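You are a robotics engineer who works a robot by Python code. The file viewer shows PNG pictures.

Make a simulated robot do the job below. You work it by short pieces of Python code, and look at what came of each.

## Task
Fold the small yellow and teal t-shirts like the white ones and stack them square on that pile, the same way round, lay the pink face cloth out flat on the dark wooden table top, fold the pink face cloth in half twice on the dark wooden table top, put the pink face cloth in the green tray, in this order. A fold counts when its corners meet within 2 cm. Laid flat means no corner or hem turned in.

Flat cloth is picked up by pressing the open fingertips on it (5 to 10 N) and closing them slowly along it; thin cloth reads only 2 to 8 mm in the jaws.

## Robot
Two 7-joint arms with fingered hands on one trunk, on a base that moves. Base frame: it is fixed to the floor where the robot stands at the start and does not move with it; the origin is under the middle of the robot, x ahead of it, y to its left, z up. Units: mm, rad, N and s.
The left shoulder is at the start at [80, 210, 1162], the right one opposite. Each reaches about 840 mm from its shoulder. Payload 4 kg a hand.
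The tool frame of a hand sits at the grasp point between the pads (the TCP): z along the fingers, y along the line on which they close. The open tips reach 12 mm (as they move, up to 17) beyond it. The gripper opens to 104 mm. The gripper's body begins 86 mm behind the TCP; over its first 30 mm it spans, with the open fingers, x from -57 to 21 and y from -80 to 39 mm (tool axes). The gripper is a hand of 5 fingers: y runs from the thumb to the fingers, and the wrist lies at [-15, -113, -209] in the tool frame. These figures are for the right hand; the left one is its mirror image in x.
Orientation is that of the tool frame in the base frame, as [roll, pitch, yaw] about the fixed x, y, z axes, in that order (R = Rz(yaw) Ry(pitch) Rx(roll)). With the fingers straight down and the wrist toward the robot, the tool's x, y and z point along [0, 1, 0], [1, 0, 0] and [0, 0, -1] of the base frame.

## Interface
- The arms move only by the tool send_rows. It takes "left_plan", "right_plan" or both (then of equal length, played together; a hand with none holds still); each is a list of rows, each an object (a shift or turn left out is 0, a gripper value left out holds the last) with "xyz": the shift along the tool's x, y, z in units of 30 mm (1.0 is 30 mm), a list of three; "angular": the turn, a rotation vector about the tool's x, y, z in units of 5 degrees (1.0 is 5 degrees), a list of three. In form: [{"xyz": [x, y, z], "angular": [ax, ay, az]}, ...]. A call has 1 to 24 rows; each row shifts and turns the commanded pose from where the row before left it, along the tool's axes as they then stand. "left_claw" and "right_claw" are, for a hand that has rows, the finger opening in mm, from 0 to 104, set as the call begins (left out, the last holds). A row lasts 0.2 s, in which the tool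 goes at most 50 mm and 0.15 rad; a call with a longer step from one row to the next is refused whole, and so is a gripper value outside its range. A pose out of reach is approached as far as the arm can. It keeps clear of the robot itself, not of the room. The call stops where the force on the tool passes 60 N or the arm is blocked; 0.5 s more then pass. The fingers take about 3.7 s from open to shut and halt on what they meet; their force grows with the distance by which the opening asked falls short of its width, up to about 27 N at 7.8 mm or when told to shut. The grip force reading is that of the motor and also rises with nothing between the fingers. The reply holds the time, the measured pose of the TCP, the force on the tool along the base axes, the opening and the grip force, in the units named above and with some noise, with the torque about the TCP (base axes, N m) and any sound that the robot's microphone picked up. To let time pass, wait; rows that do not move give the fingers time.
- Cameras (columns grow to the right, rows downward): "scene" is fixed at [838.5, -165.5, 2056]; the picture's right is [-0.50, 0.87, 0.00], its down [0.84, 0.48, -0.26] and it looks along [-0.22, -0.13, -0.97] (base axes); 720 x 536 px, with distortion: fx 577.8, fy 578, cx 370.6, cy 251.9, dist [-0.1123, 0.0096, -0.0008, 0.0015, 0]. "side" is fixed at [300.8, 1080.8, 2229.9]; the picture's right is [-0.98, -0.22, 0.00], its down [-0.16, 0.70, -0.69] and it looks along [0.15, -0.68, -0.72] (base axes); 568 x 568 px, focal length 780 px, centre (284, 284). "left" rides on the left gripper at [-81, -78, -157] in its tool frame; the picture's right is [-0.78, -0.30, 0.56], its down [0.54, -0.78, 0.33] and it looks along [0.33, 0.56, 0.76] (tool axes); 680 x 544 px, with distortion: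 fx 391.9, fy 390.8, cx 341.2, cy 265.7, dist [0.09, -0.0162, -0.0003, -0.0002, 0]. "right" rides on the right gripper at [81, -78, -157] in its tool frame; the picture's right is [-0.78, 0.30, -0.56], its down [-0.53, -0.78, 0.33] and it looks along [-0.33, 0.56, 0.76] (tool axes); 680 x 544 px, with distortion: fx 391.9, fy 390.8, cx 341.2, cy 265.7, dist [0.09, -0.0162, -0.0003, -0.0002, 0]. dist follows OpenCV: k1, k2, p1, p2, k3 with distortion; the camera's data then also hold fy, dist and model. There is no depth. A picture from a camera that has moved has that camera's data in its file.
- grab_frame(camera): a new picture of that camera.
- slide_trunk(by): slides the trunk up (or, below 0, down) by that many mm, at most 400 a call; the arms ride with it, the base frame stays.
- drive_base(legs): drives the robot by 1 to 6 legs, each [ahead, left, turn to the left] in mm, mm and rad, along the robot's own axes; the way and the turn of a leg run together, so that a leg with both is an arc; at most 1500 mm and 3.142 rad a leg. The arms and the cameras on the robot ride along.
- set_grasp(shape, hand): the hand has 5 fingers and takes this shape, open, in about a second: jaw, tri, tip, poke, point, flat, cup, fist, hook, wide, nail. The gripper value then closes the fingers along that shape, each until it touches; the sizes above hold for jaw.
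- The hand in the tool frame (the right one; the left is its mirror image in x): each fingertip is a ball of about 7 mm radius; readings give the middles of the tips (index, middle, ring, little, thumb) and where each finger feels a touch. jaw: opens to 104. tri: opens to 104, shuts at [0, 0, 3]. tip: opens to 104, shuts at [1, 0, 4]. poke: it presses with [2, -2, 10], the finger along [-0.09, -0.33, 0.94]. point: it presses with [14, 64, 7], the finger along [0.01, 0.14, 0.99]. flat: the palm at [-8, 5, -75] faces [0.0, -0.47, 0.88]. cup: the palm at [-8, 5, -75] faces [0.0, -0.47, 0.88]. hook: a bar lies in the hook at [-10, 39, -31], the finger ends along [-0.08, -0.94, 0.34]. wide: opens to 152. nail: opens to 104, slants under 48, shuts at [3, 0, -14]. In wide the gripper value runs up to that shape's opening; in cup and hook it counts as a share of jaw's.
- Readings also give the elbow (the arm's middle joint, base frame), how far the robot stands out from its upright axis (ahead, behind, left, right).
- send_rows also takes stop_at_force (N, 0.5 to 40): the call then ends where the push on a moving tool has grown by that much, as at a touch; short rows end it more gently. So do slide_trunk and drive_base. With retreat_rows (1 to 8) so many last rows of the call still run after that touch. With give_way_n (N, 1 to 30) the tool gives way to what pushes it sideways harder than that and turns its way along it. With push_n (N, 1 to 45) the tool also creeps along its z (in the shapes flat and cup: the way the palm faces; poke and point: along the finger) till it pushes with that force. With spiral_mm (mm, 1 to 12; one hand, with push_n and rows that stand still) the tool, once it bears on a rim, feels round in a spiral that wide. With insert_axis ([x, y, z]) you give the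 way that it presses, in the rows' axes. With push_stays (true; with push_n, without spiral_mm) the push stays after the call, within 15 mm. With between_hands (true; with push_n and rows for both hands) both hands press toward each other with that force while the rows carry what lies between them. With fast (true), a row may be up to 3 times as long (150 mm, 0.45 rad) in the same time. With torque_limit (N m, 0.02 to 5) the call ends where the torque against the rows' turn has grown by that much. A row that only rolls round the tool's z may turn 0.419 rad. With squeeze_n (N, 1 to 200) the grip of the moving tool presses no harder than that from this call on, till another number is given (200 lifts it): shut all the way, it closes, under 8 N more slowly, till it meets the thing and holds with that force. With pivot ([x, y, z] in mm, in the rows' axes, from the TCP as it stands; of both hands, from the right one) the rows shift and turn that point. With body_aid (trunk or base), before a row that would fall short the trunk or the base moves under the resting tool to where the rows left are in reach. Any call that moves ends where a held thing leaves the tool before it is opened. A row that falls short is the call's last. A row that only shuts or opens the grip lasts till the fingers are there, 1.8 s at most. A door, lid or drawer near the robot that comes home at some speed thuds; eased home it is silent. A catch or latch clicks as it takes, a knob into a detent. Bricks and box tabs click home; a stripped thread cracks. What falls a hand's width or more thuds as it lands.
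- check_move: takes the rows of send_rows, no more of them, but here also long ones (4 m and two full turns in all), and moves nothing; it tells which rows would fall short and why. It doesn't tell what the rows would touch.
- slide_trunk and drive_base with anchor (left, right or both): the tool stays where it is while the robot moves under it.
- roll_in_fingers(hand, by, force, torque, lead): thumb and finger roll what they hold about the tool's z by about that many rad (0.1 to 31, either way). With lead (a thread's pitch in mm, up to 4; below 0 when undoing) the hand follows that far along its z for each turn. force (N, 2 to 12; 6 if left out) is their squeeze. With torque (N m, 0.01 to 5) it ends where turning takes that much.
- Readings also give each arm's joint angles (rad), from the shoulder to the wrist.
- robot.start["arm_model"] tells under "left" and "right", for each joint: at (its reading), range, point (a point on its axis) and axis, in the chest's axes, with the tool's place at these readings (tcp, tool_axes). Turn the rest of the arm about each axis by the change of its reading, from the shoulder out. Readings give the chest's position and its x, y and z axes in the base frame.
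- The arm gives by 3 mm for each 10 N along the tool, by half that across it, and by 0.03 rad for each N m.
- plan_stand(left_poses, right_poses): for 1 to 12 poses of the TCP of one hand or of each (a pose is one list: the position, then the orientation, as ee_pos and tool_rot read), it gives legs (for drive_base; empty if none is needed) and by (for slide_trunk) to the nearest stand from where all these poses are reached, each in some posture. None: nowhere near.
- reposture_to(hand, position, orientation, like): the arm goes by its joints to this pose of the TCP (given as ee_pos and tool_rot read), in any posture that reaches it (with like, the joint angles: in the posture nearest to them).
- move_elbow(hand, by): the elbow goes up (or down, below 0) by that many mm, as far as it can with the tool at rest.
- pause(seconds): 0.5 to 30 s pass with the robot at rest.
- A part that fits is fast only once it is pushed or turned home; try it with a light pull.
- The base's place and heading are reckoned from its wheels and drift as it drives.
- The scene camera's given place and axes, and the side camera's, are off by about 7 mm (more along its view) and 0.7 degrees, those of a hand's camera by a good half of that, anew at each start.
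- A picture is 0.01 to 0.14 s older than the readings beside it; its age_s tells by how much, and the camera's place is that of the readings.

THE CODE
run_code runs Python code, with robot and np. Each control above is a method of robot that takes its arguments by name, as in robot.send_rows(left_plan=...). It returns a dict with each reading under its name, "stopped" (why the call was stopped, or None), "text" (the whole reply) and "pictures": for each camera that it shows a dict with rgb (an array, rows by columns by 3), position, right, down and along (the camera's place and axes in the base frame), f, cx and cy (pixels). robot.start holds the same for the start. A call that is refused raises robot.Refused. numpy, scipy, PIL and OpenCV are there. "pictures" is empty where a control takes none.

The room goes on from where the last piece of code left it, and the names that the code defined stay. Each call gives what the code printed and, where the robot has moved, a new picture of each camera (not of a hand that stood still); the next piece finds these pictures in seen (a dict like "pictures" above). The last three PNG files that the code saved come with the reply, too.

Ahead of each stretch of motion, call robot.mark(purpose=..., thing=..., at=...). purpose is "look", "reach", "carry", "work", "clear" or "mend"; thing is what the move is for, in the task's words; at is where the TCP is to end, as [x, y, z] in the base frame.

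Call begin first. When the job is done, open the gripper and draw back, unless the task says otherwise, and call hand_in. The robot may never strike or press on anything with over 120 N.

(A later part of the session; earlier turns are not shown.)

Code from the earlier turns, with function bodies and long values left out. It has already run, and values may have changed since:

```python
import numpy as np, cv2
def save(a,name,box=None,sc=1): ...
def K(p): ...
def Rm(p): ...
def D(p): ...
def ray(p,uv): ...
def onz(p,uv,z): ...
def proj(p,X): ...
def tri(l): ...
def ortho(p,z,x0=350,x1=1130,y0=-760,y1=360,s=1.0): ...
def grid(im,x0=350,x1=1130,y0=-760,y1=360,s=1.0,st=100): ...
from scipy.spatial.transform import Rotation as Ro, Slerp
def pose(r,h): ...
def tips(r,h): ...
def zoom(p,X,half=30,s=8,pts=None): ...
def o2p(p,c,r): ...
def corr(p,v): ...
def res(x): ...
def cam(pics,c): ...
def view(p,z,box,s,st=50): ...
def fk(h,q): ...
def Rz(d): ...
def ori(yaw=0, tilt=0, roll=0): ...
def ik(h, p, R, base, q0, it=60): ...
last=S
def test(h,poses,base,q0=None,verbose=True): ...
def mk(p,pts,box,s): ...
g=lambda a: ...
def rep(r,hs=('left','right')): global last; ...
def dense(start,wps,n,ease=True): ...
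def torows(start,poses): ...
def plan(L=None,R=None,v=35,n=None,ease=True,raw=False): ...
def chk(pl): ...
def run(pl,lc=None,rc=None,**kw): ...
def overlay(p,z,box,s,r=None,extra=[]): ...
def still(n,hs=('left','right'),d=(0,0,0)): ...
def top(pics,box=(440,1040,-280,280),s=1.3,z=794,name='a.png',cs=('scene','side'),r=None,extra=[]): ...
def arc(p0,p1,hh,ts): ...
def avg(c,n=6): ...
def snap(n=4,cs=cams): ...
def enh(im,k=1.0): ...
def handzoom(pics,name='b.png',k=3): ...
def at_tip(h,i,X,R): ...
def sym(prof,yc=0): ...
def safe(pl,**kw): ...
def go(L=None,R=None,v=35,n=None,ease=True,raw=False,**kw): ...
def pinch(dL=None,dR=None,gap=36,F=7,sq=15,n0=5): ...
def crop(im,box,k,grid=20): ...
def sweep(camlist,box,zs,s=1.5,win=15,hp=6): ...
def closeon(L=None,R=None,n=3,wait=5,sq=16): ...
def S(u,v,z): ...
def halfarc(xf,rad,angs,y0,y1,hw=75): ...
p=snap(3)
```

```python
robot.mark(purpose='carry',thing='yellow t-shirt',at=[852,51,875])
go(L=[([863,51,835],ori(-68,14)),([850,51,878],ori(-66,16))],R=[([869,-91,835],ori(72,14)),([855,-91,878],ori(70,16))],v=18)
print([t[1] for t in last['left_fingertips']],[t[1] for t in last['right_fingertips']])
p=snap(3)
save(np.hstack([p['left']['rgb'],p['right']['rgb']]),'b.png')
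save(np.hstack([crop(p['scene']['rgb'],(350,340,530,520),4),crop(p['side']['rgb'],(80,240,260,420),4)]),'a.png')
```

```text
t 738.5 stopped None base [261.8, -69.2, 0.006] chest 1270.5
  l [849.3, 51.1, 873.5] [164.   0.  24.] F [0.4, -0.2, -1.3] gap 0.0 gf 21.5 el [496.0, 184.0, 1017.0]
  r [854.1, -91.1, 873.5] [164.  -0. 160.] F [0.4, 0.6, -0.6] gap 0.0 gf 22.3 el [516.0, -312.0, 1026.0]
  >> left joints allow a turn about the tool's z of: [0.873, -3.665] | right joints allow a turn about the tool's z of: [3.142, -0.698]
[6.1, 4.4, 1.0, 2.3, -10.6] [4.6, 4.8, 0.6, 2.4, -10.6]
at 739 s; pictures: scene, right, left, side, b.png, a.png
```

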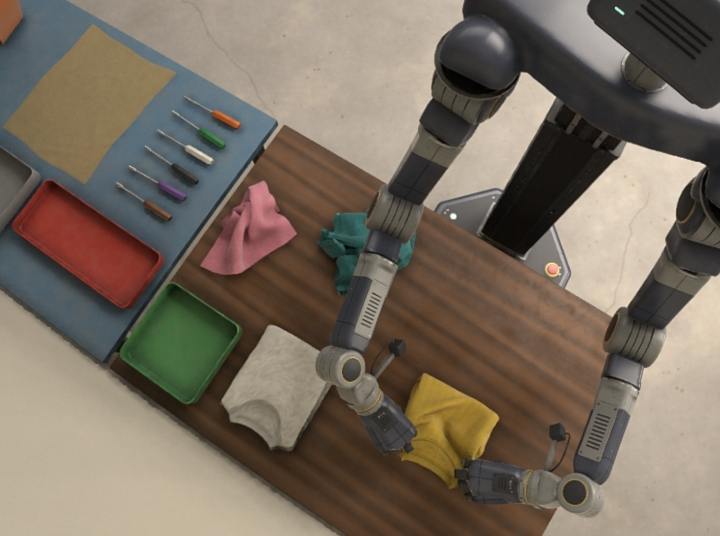

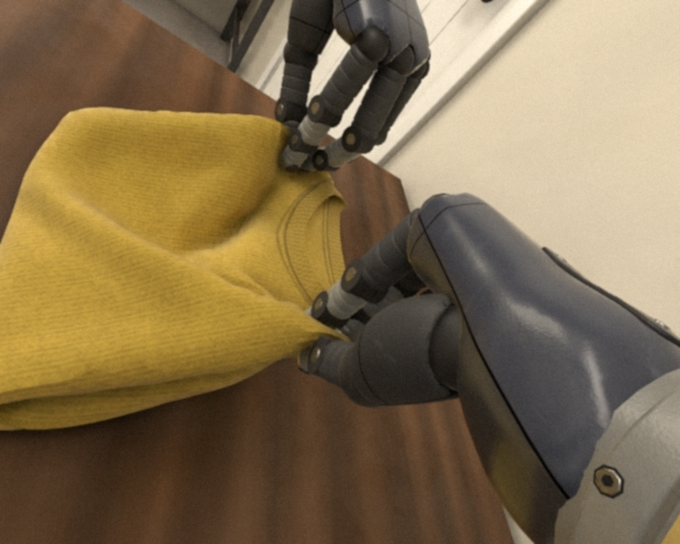

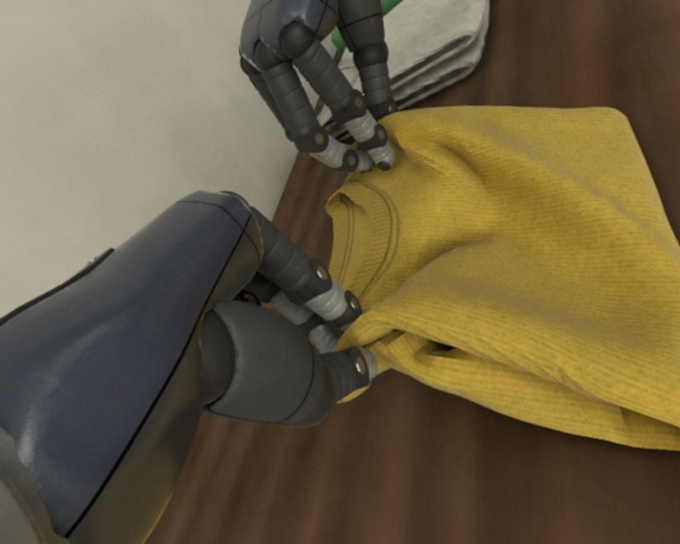

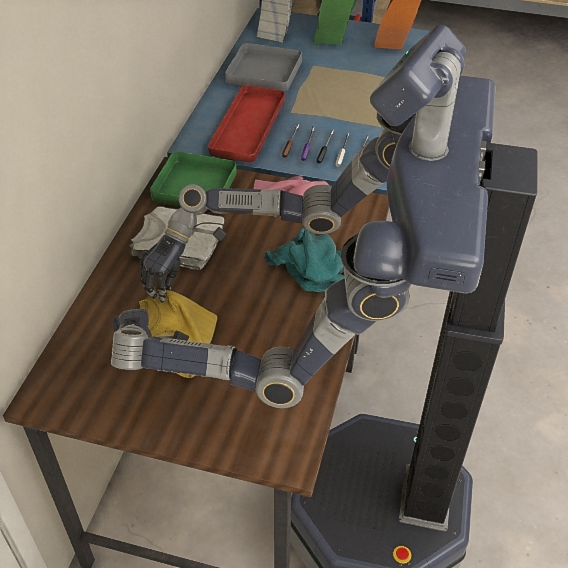

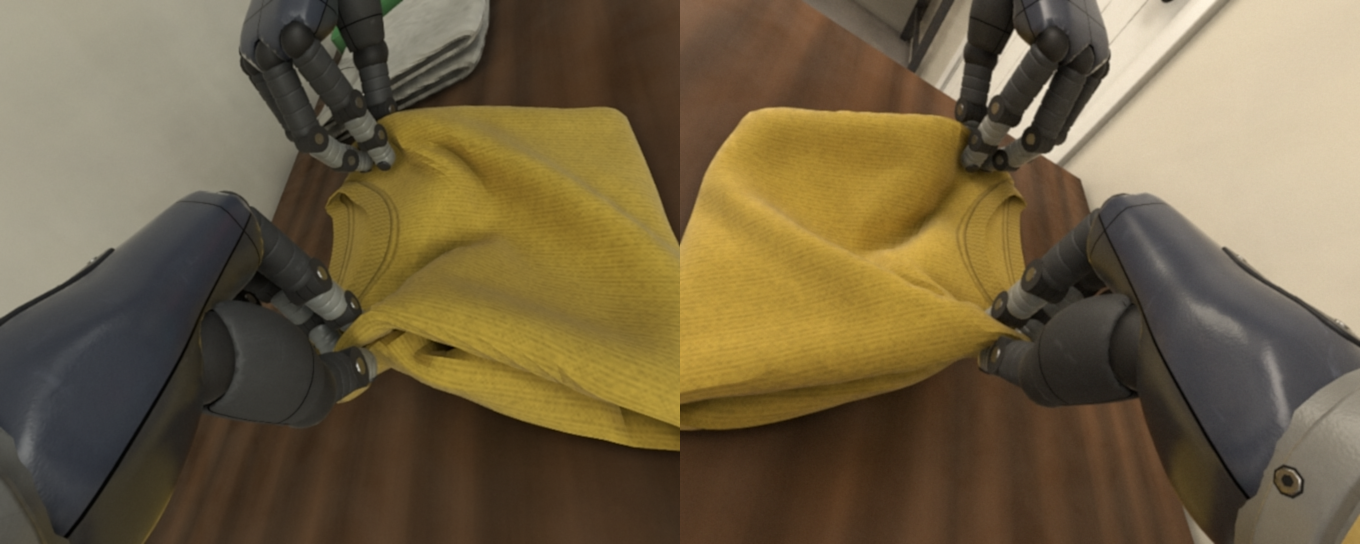

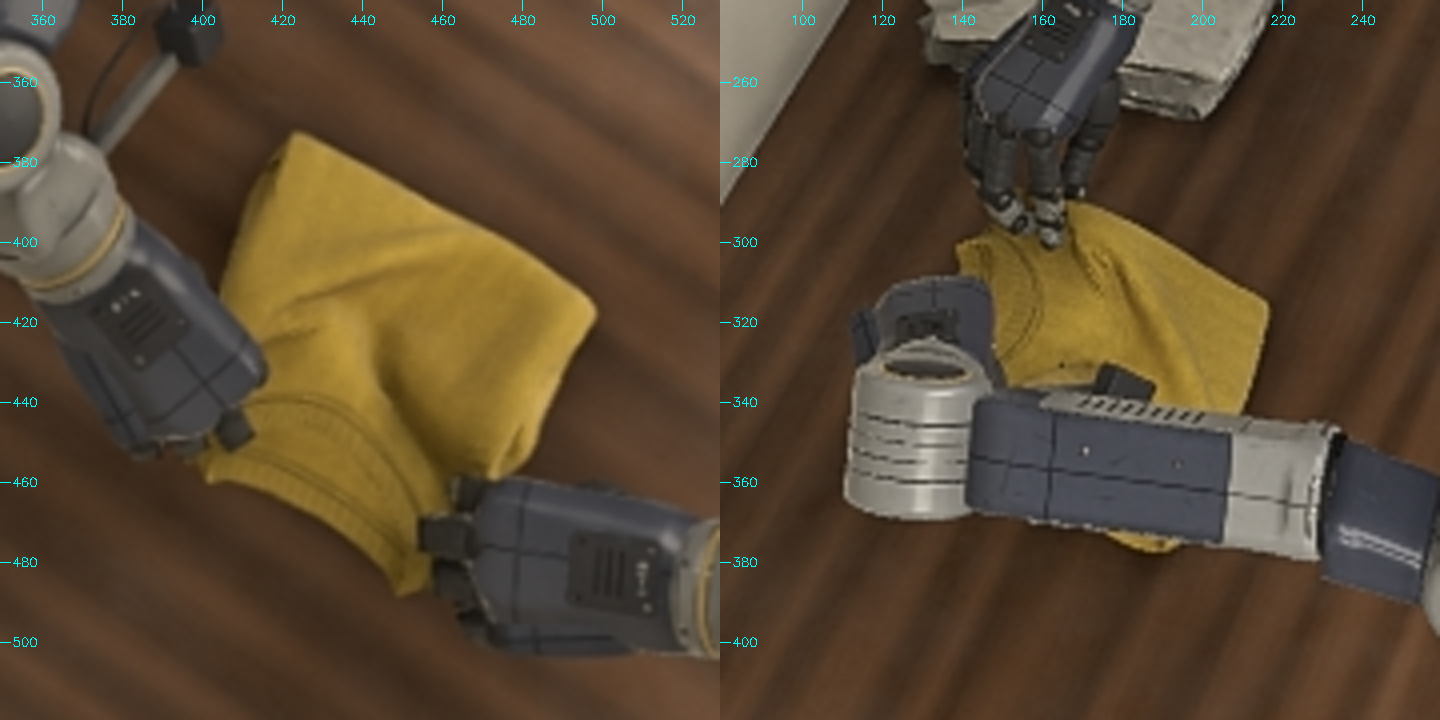

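```python
def Ry(d): return Ro.from_euler('y',d,degrees=True).as_matrix()
robot.mark(purpose='carry',thing='yellow t-shirt',at=[770,30,1015])
RL,RR=ori(-68,14),ori(72,14)
go(L=[([815,51,930],Ry(-10)@RL),([780,48,985],Ry(-16)@RL),([770,35,1015],Ry(-18)@RL)],R=[([820,-91,930],Ry(-10)@RR),([783,-94,985],Ry(-16)@RR),([770,-107,1015],Ry(-18)@RR)],v=20)
print([t[1] for t in last['left_fingertips']],[t[1] for t in last['right_fingertips']])
p=snap(3)
save(np.hstack([p['left']['rgb'],p['right']['rgb']]),'b.png')
save(np.hstack([crop(p['scene']['rgb'],(350,340,530,520),4),crop(p['side']['rgb'],(80,220,260,400),4)]),'a.png')
```

```text
t 741.4 stopped None base [261.8, -69.2, 0.006] chest 1270.5
  l [769.2, 34.2, 1014.6] [159. -17.  23.] F [-0.6, 1.0, -1.6] gap 0.0 gf 22.1 el [430.0, 172.0, 985.0]
  r [769.3, -107.1, 1015.0] [160.  17. 161.] F [-0.1, 1.8, -1.4] gap 0.0 gf 21.9 el [445.0, -320.0, 990.0]
  >> left joints allow a turn about the tool's z of: [2.967, -2.618] | right joints allow a turn about the tool's z of: [4.712, -2.967]
[6.1, 4.4, 1.0, 2.3, -10.6] [4.6, 4.8, 0.6, 2.4, -10.1]
at 742 s; pictures: scene, right, left, side, b.png, a.png
```

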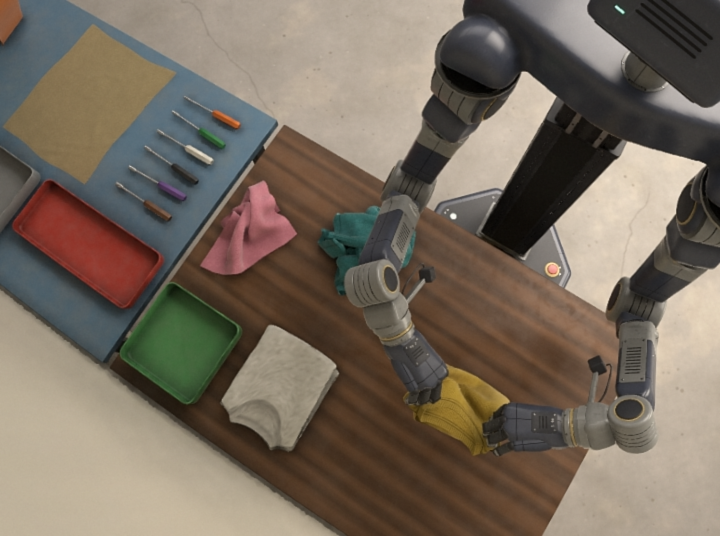

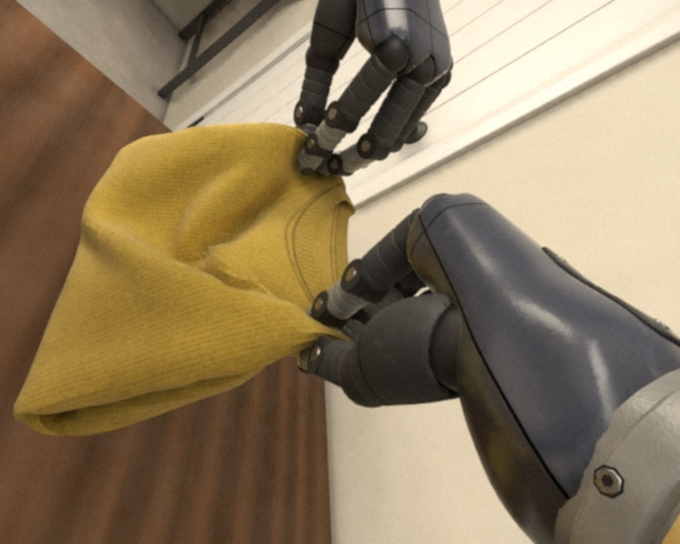

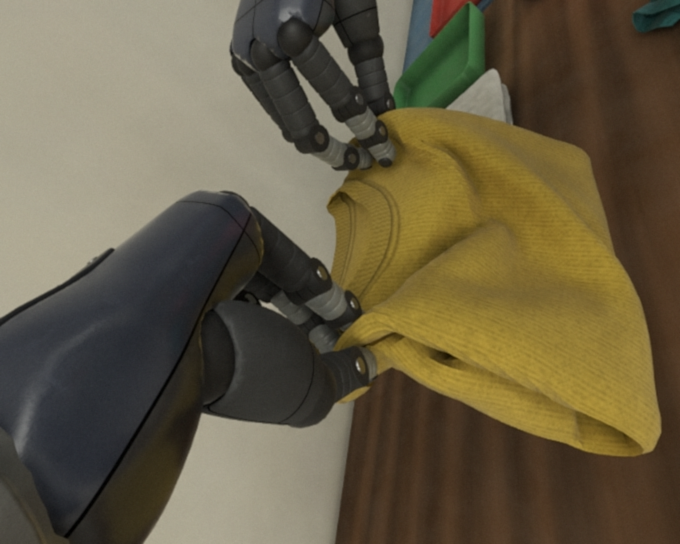

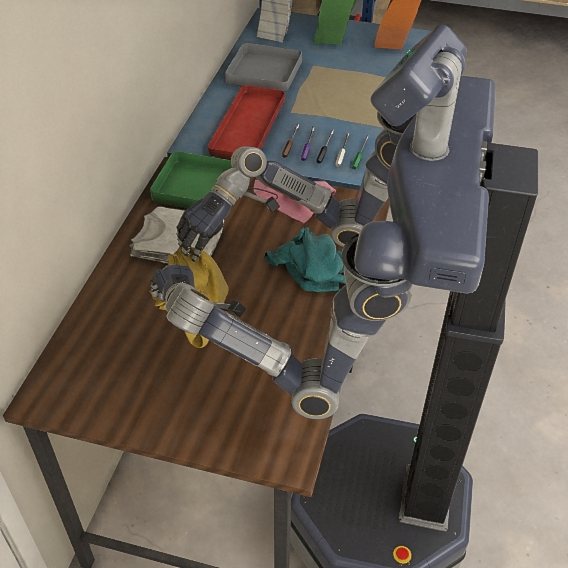

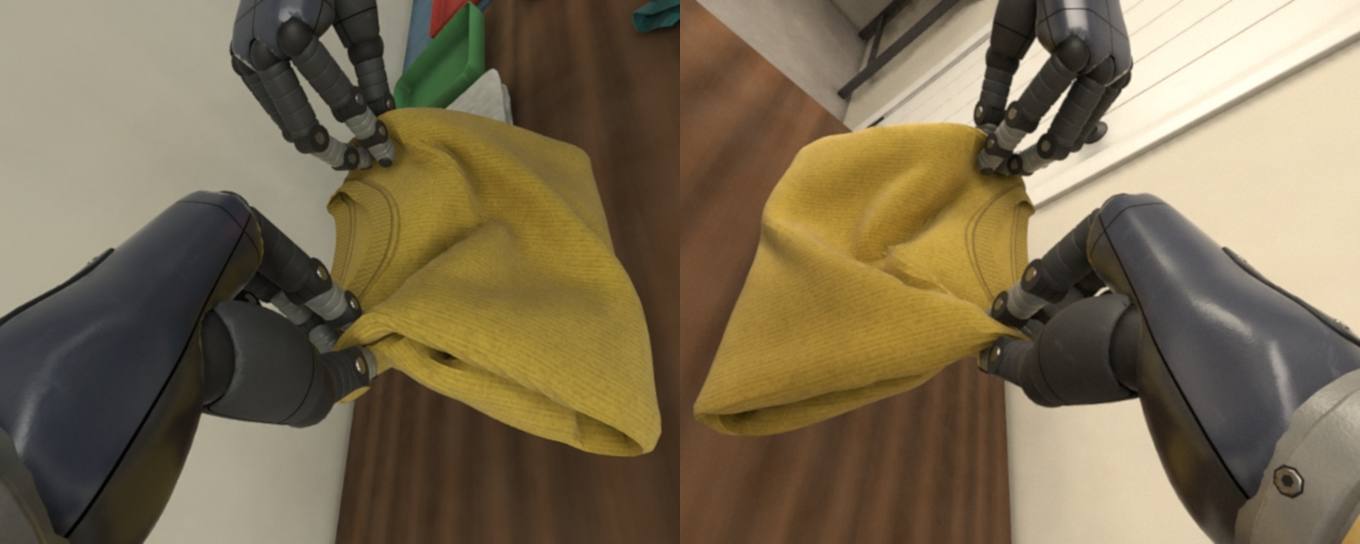

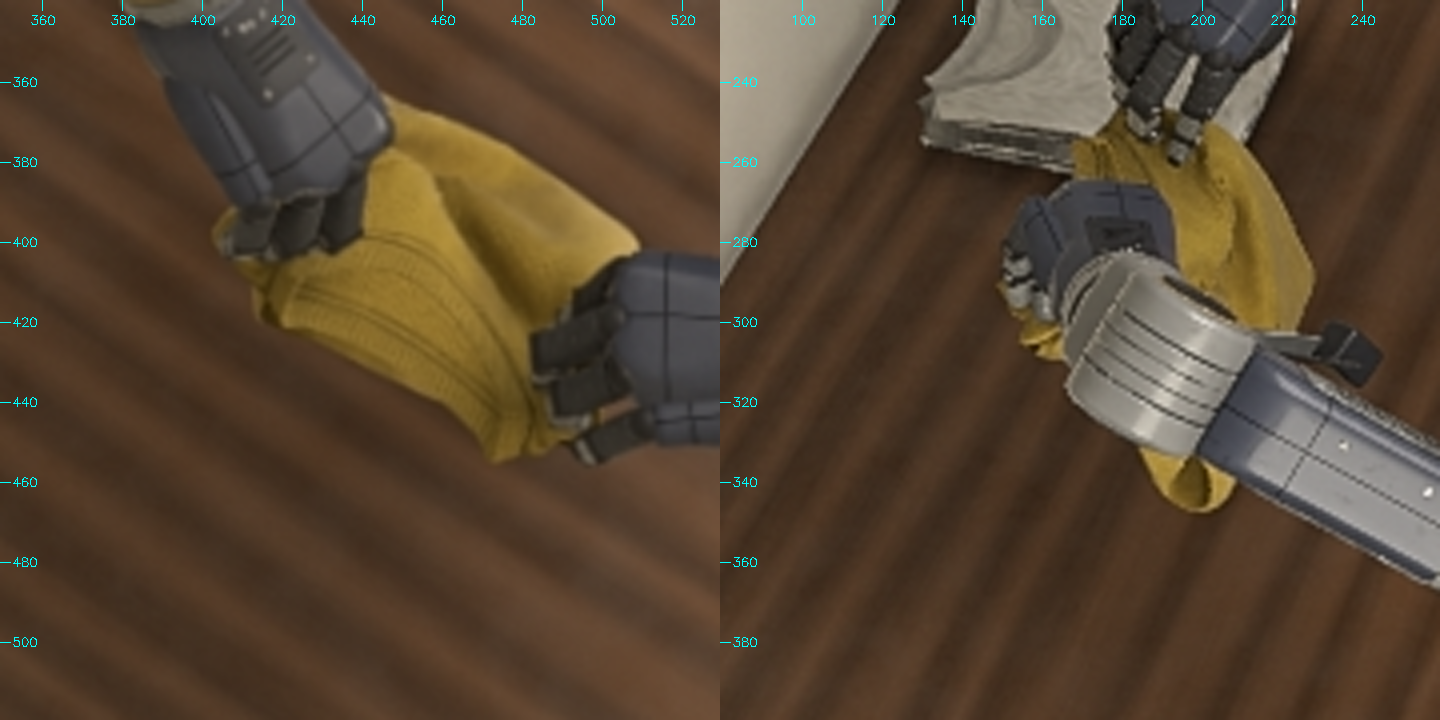

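```python
cl,cr,cs_,csc=[cam(p,c) for c in('left','right','side','scene')]
print(tri([(cl,(652,448)),(cs_,(200,347))]),tri([(cr,(16,414)),(cl,(587,152))]))
robot.mark(purpose='carry',thing='yellow t-shirt',at=[845,-250,1015])
rep(robot.drive_base(legs=[[72,-285,0]]))
print([t[1] for t in last['left_fingertips']],[t[1] for t in last['right_fingertips']])
p=snap(3)
save(np.hstack([p['left']['rgb'],p['right']['rgb']]),'b.png')
top(p,box=(700,1060,-560,-160),s=1.8,z=828,r=last)
```

```text
(array([709.3,  55.5, 897.8]), [2.3, 2.3]) (array([ 699.6, -125.4,  897.8]), [0.4, 0.4])
t 744.2 stopped None base [340.2, -351.2, 0.007] chest 1270.5
  l [843.7, -247.7, 1014.7] [159. -17.  24.] F [-1.2, 0.2, -1.3] gap 0.0 gf 21.9 el [503.0, -110.0, 985.0]
  r [844.4, -388.6, 1014.3] [160.  17. 161.] F [-0.2, 3.3, -1.3] gap 0.0 gf 22.3 el [521.0, -602.0, 990.0]
[6.1, 4.4, 1.0, 2.3, -10.6] [4.6, 4.8, 0.6, 2.4, -10.1]
at 745 s; pictures: scene, right, left, side, b.png, a.png
```

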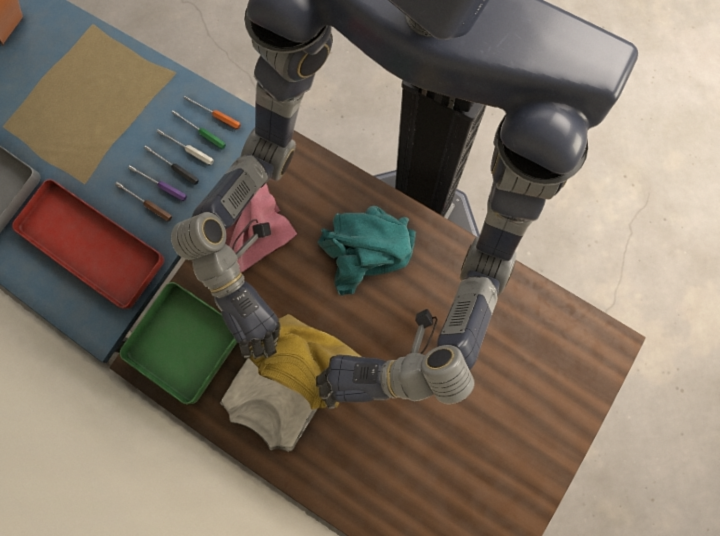

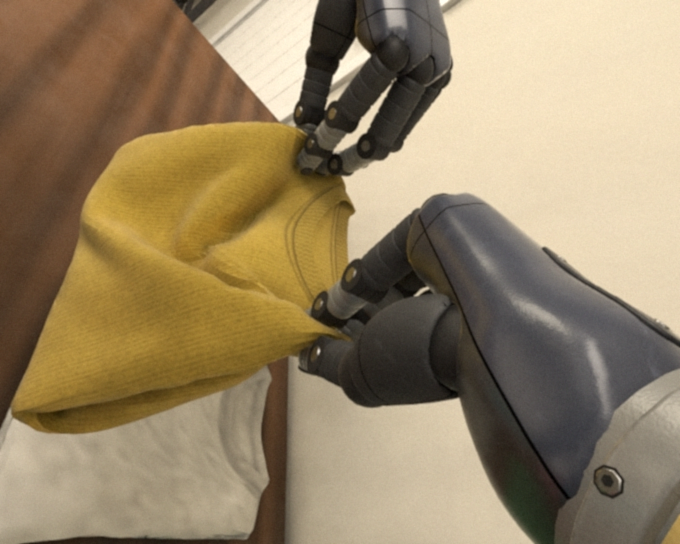

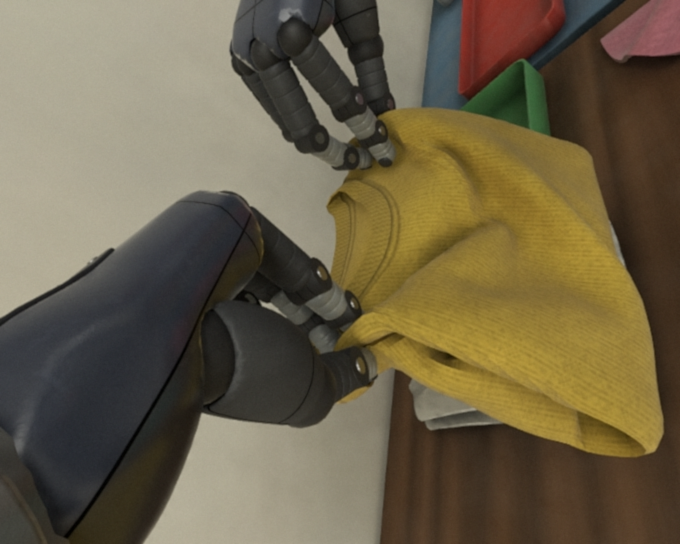

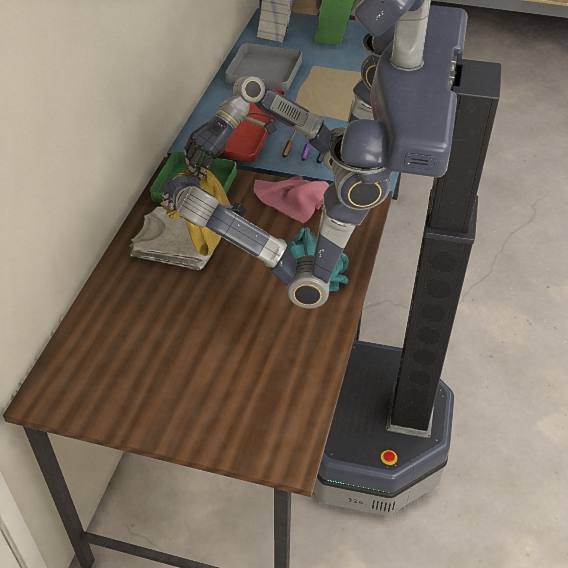

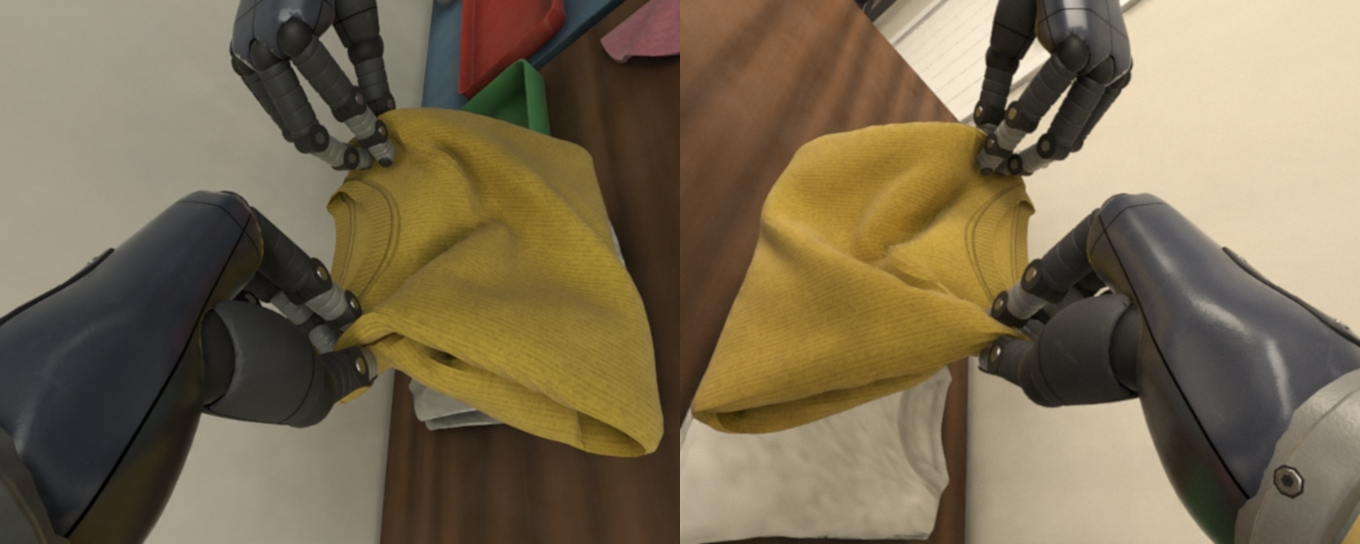

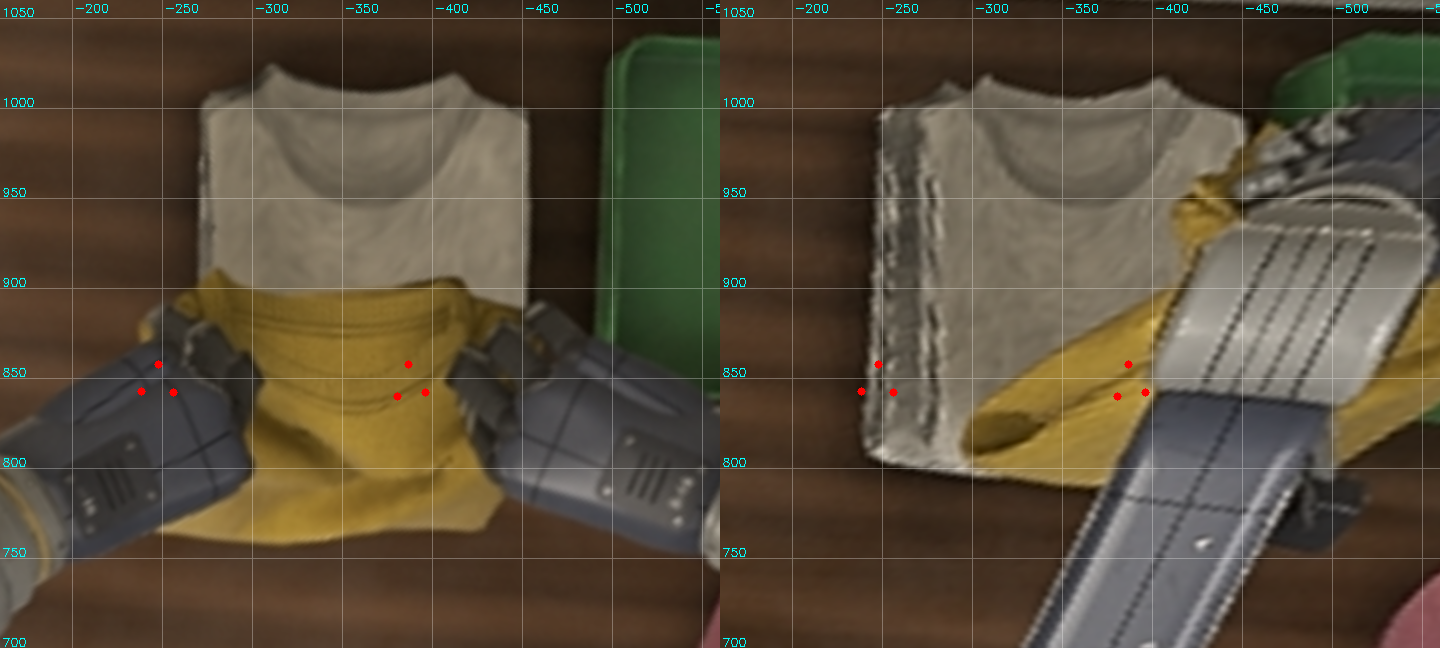

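```python
rep(last)
p=snap(3)
top(p,box=(740,1060,-520,-200),s=2.2,z=828,r=last,cs=('left','right'),name='c.png')
for h in('left','right'):
    T=tips(last,h)
    print(h,T.round(0).tolist())
im=p['scene']['rgb'].copy(); o=crop(im,(220,310,400,450),6)
for h in('left','right'):
    for X in tips(last,h):
        u=np.ravel(proj(cam(p,'scene'),np.array([X]))); cv2.circle(o,(int((u[0]-220+.5)*6),int((u[1]-310+.5)*6)),4,(255,0,0),-1)
save(o,'a.png')
```

```text
t 744.2 stopped None base [340.2, -351.2, 0.007] chest 1270.5
  l [843.7, -247.7, 1014.7] [159. -17.  24.] F [-1.2, 0.2, -1.3] gap 0.0 gf 21.9 el [503.0, -110.0, 985.0]
  r [844.4, -388.6, 1014.3] [160.  17. 161.] F [-0.2, 3.3, -1.3] gap 0.0 gf 22.3 el [521.0, -602.0, 990.0]
left [[842.0, -257.0, 1011.0], [857.0, -248.0, 1016.0], [868.0, -238.0, 1023.0], [878.0, -231.0, 1038.0], [843.0, -239.0, 1008.0]]
right [[840.0, -381.0, 1009.0], [858.0, -387.0, 1016.0], [870.0, -396.0, 1021.0], [878.0, -402.0, 1038.0], [842.0, -397.0, 1007.0]]
at 745 s; pictures: c.png, a.png
```

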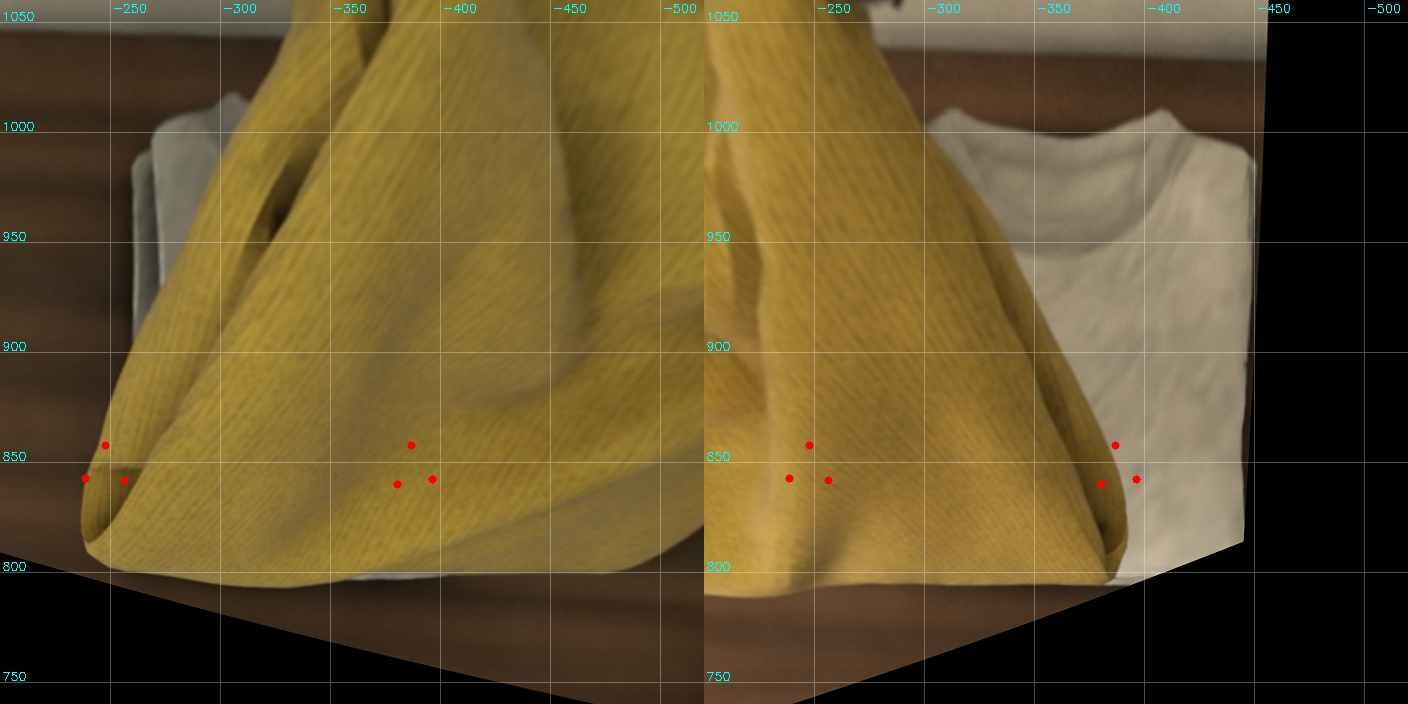

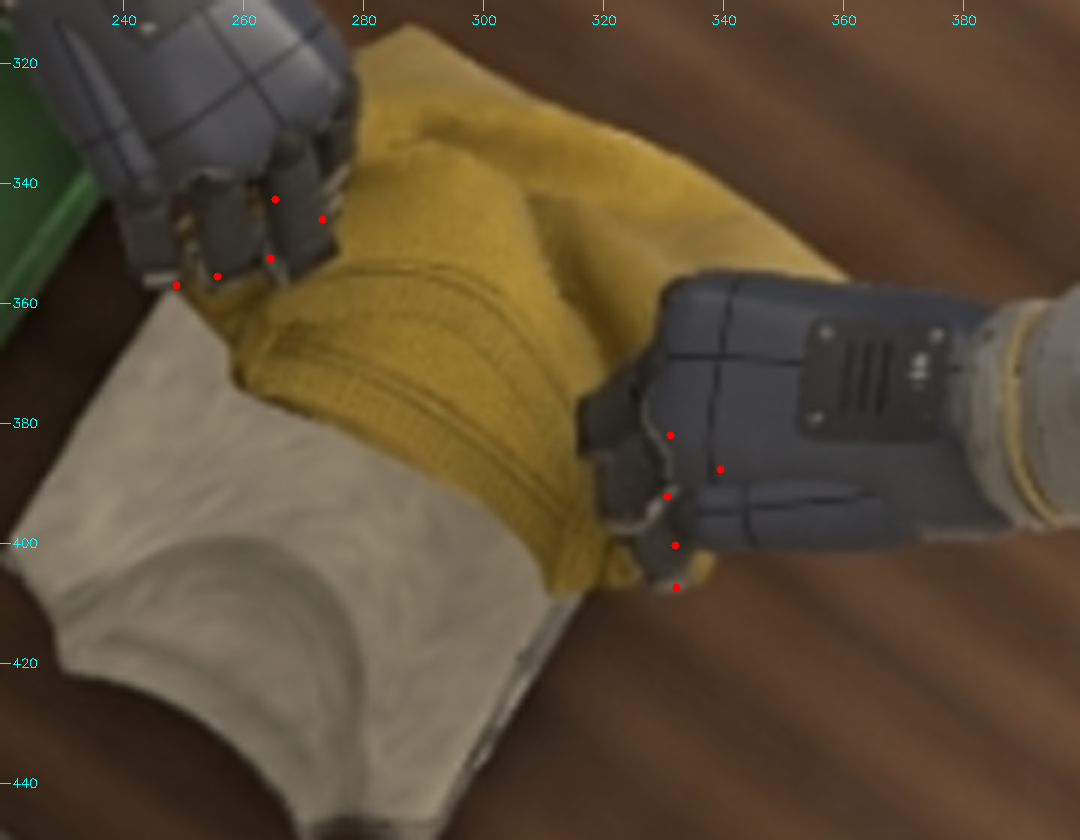

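```python
robot.mark(purpose='carry',thing='yellow t-shirt',at=[950,-289,845])
RL,RR=Rz(-2)@ori(-68,14),Rz(-2)@ori(72,14)
def two(x,z,pitch,yc=-359.5,hw=71,dx=0): return ([x+dx,yc+hw,z],Ry(pitch)@RL),([x-dx,yc-hw,z],Ry(pitch)@RR)
W=[two(864,995,-15,yc=-350),two(879,952,-10,dx=-1)]
go(L=[w[0] for w in W],R=[w[1] for w in W],v=18)
p=snap(3)
save(np.hstack([p['left']['rgb'],p['right']['rgb']]),'b.png')
top(p,box=(700,1060,-560,-160),s=1.8,z=835,r=last)
```

```text
t 746.2 stopped None base [340.2, -351.2, 0.007] chest 1270.5
  l [877.3, -287.7, 952.2] [162. -10.  20.] F [-0.6, -0.2, 0.3] gap 0.0 gf 21.8 el [530.0, -114.0, 994.0]
  r [879.2, -429.7, 952.3] [163.  10. 160.] F [1.0, 1.0, -0.6] gap 0.0 gf 22.3 el [532.0, -610.0, 996.0]
  >> left joints allow a turn about the tool's z of: [2.443, -4.538] | right joints allow a turn about the tool's z of: [4.538, -2.443]
at 746 s; pictures: scene, right, left, side, b.png, a.png
```

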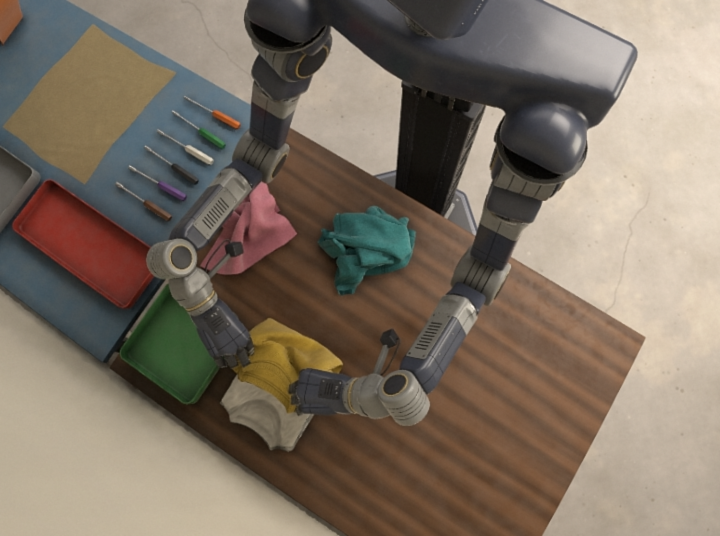

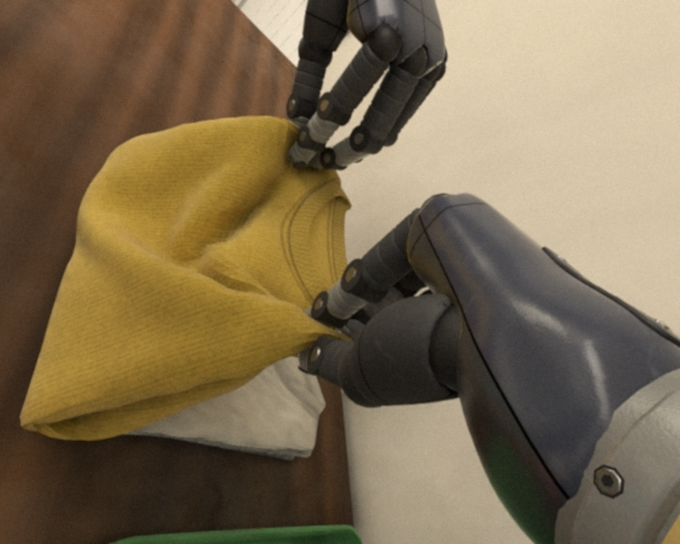

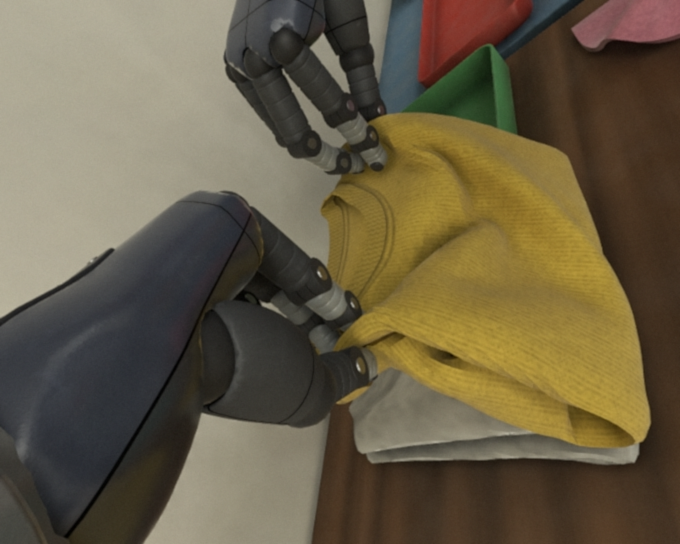

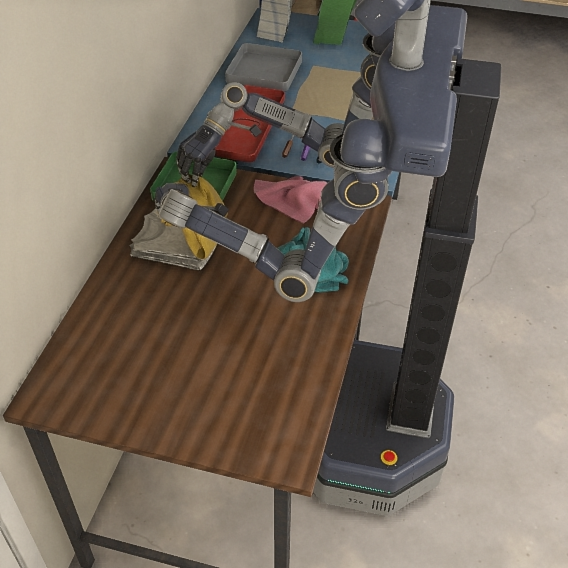

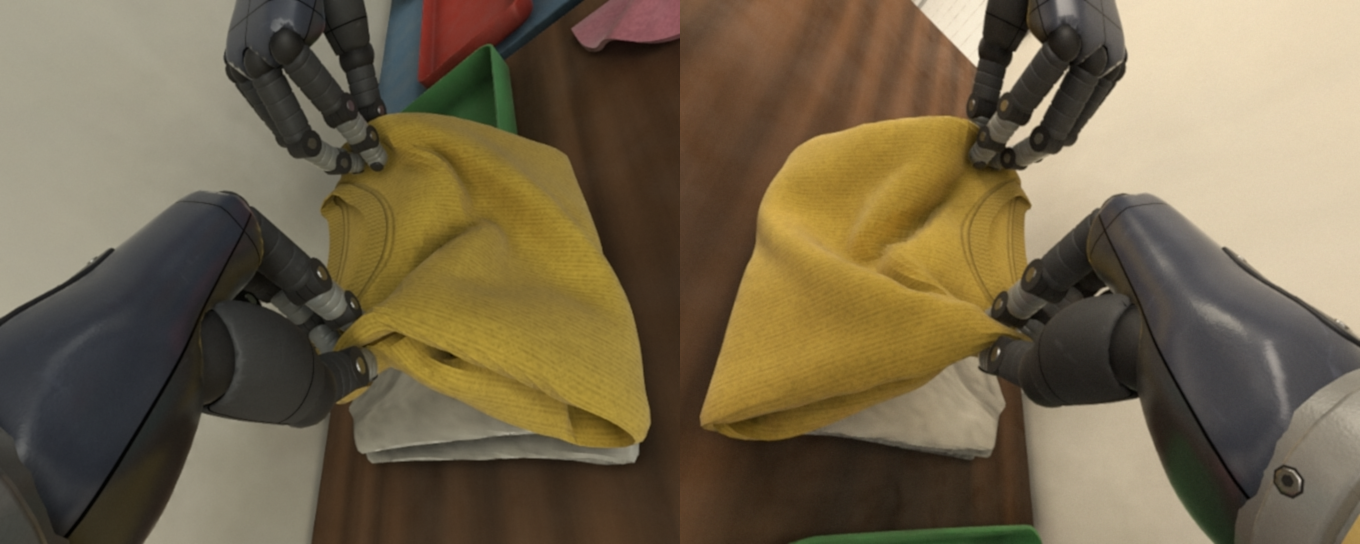

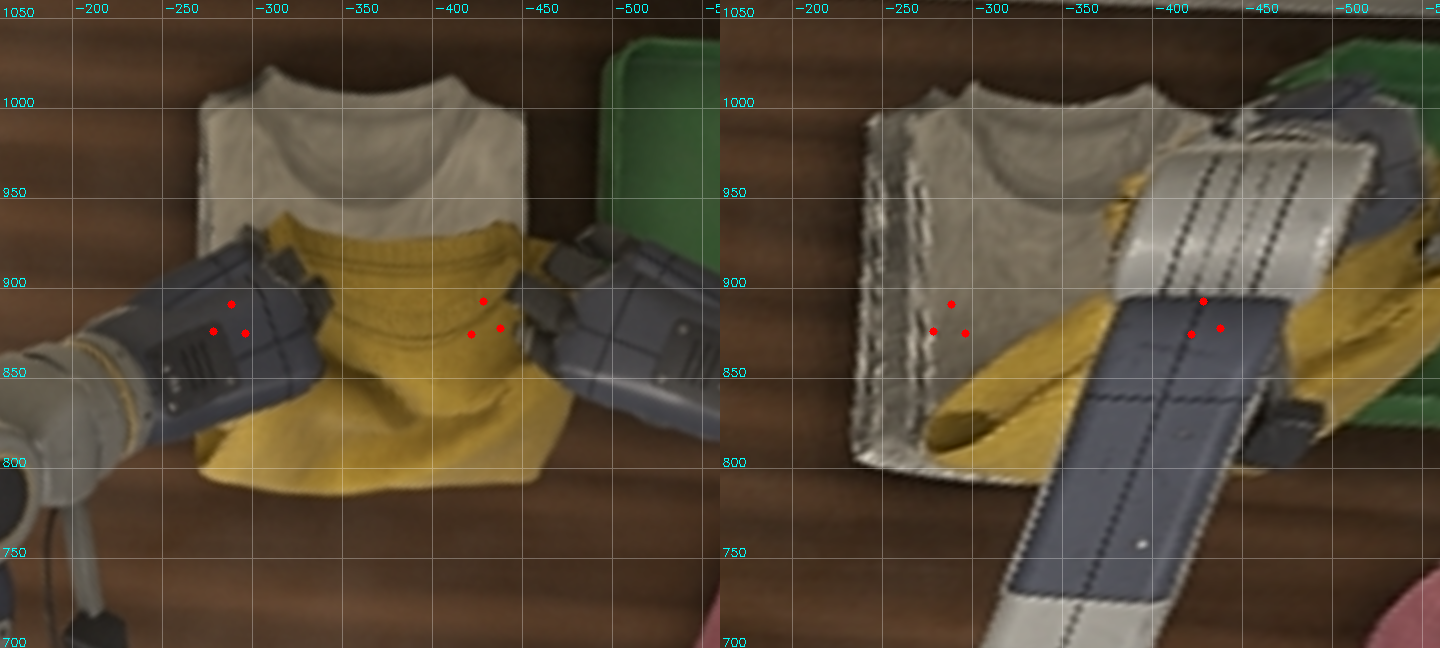

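```python
W=[two(912,926,-7),two(936,894,-4),two(948,864,-2),two(950,848,0)]
go(L=[w[0] for w in W],R=[w[1] for w in W],v=16)
p=snap(3)
save(np.hstack([p['left']['rgb'],p['right']['rgb']]),'b.png')
top(p,box=(700,1060,-560,-160),s=1.8,z=840,r=last)
```

```text
t 749.1 stopped None base [340.2, -351.3, 0.007] chest 1270.7
  l [950.0, -288.8, 851.3] [166.  -0.  20.] F [-1.9, -0.1, 5.5] gap 0.0 gf 22.6 el [607.0, -119.0, 1041.0]
  r [950.3, -431.1, 850.4] [166.  -0. 160.] F [-0.7, 0.9, 5.1] gap 0.0 gf 22.3 el [607.0, -604.0, 1040.0]
  >> left joints allow a turn about the tool's z of: [0.349, -2.967] | right joints allow a turn about the tool's z of: [2.967, -0.524]
at 749 s; pictures: scene, right, left, side, b.png, a.png
```

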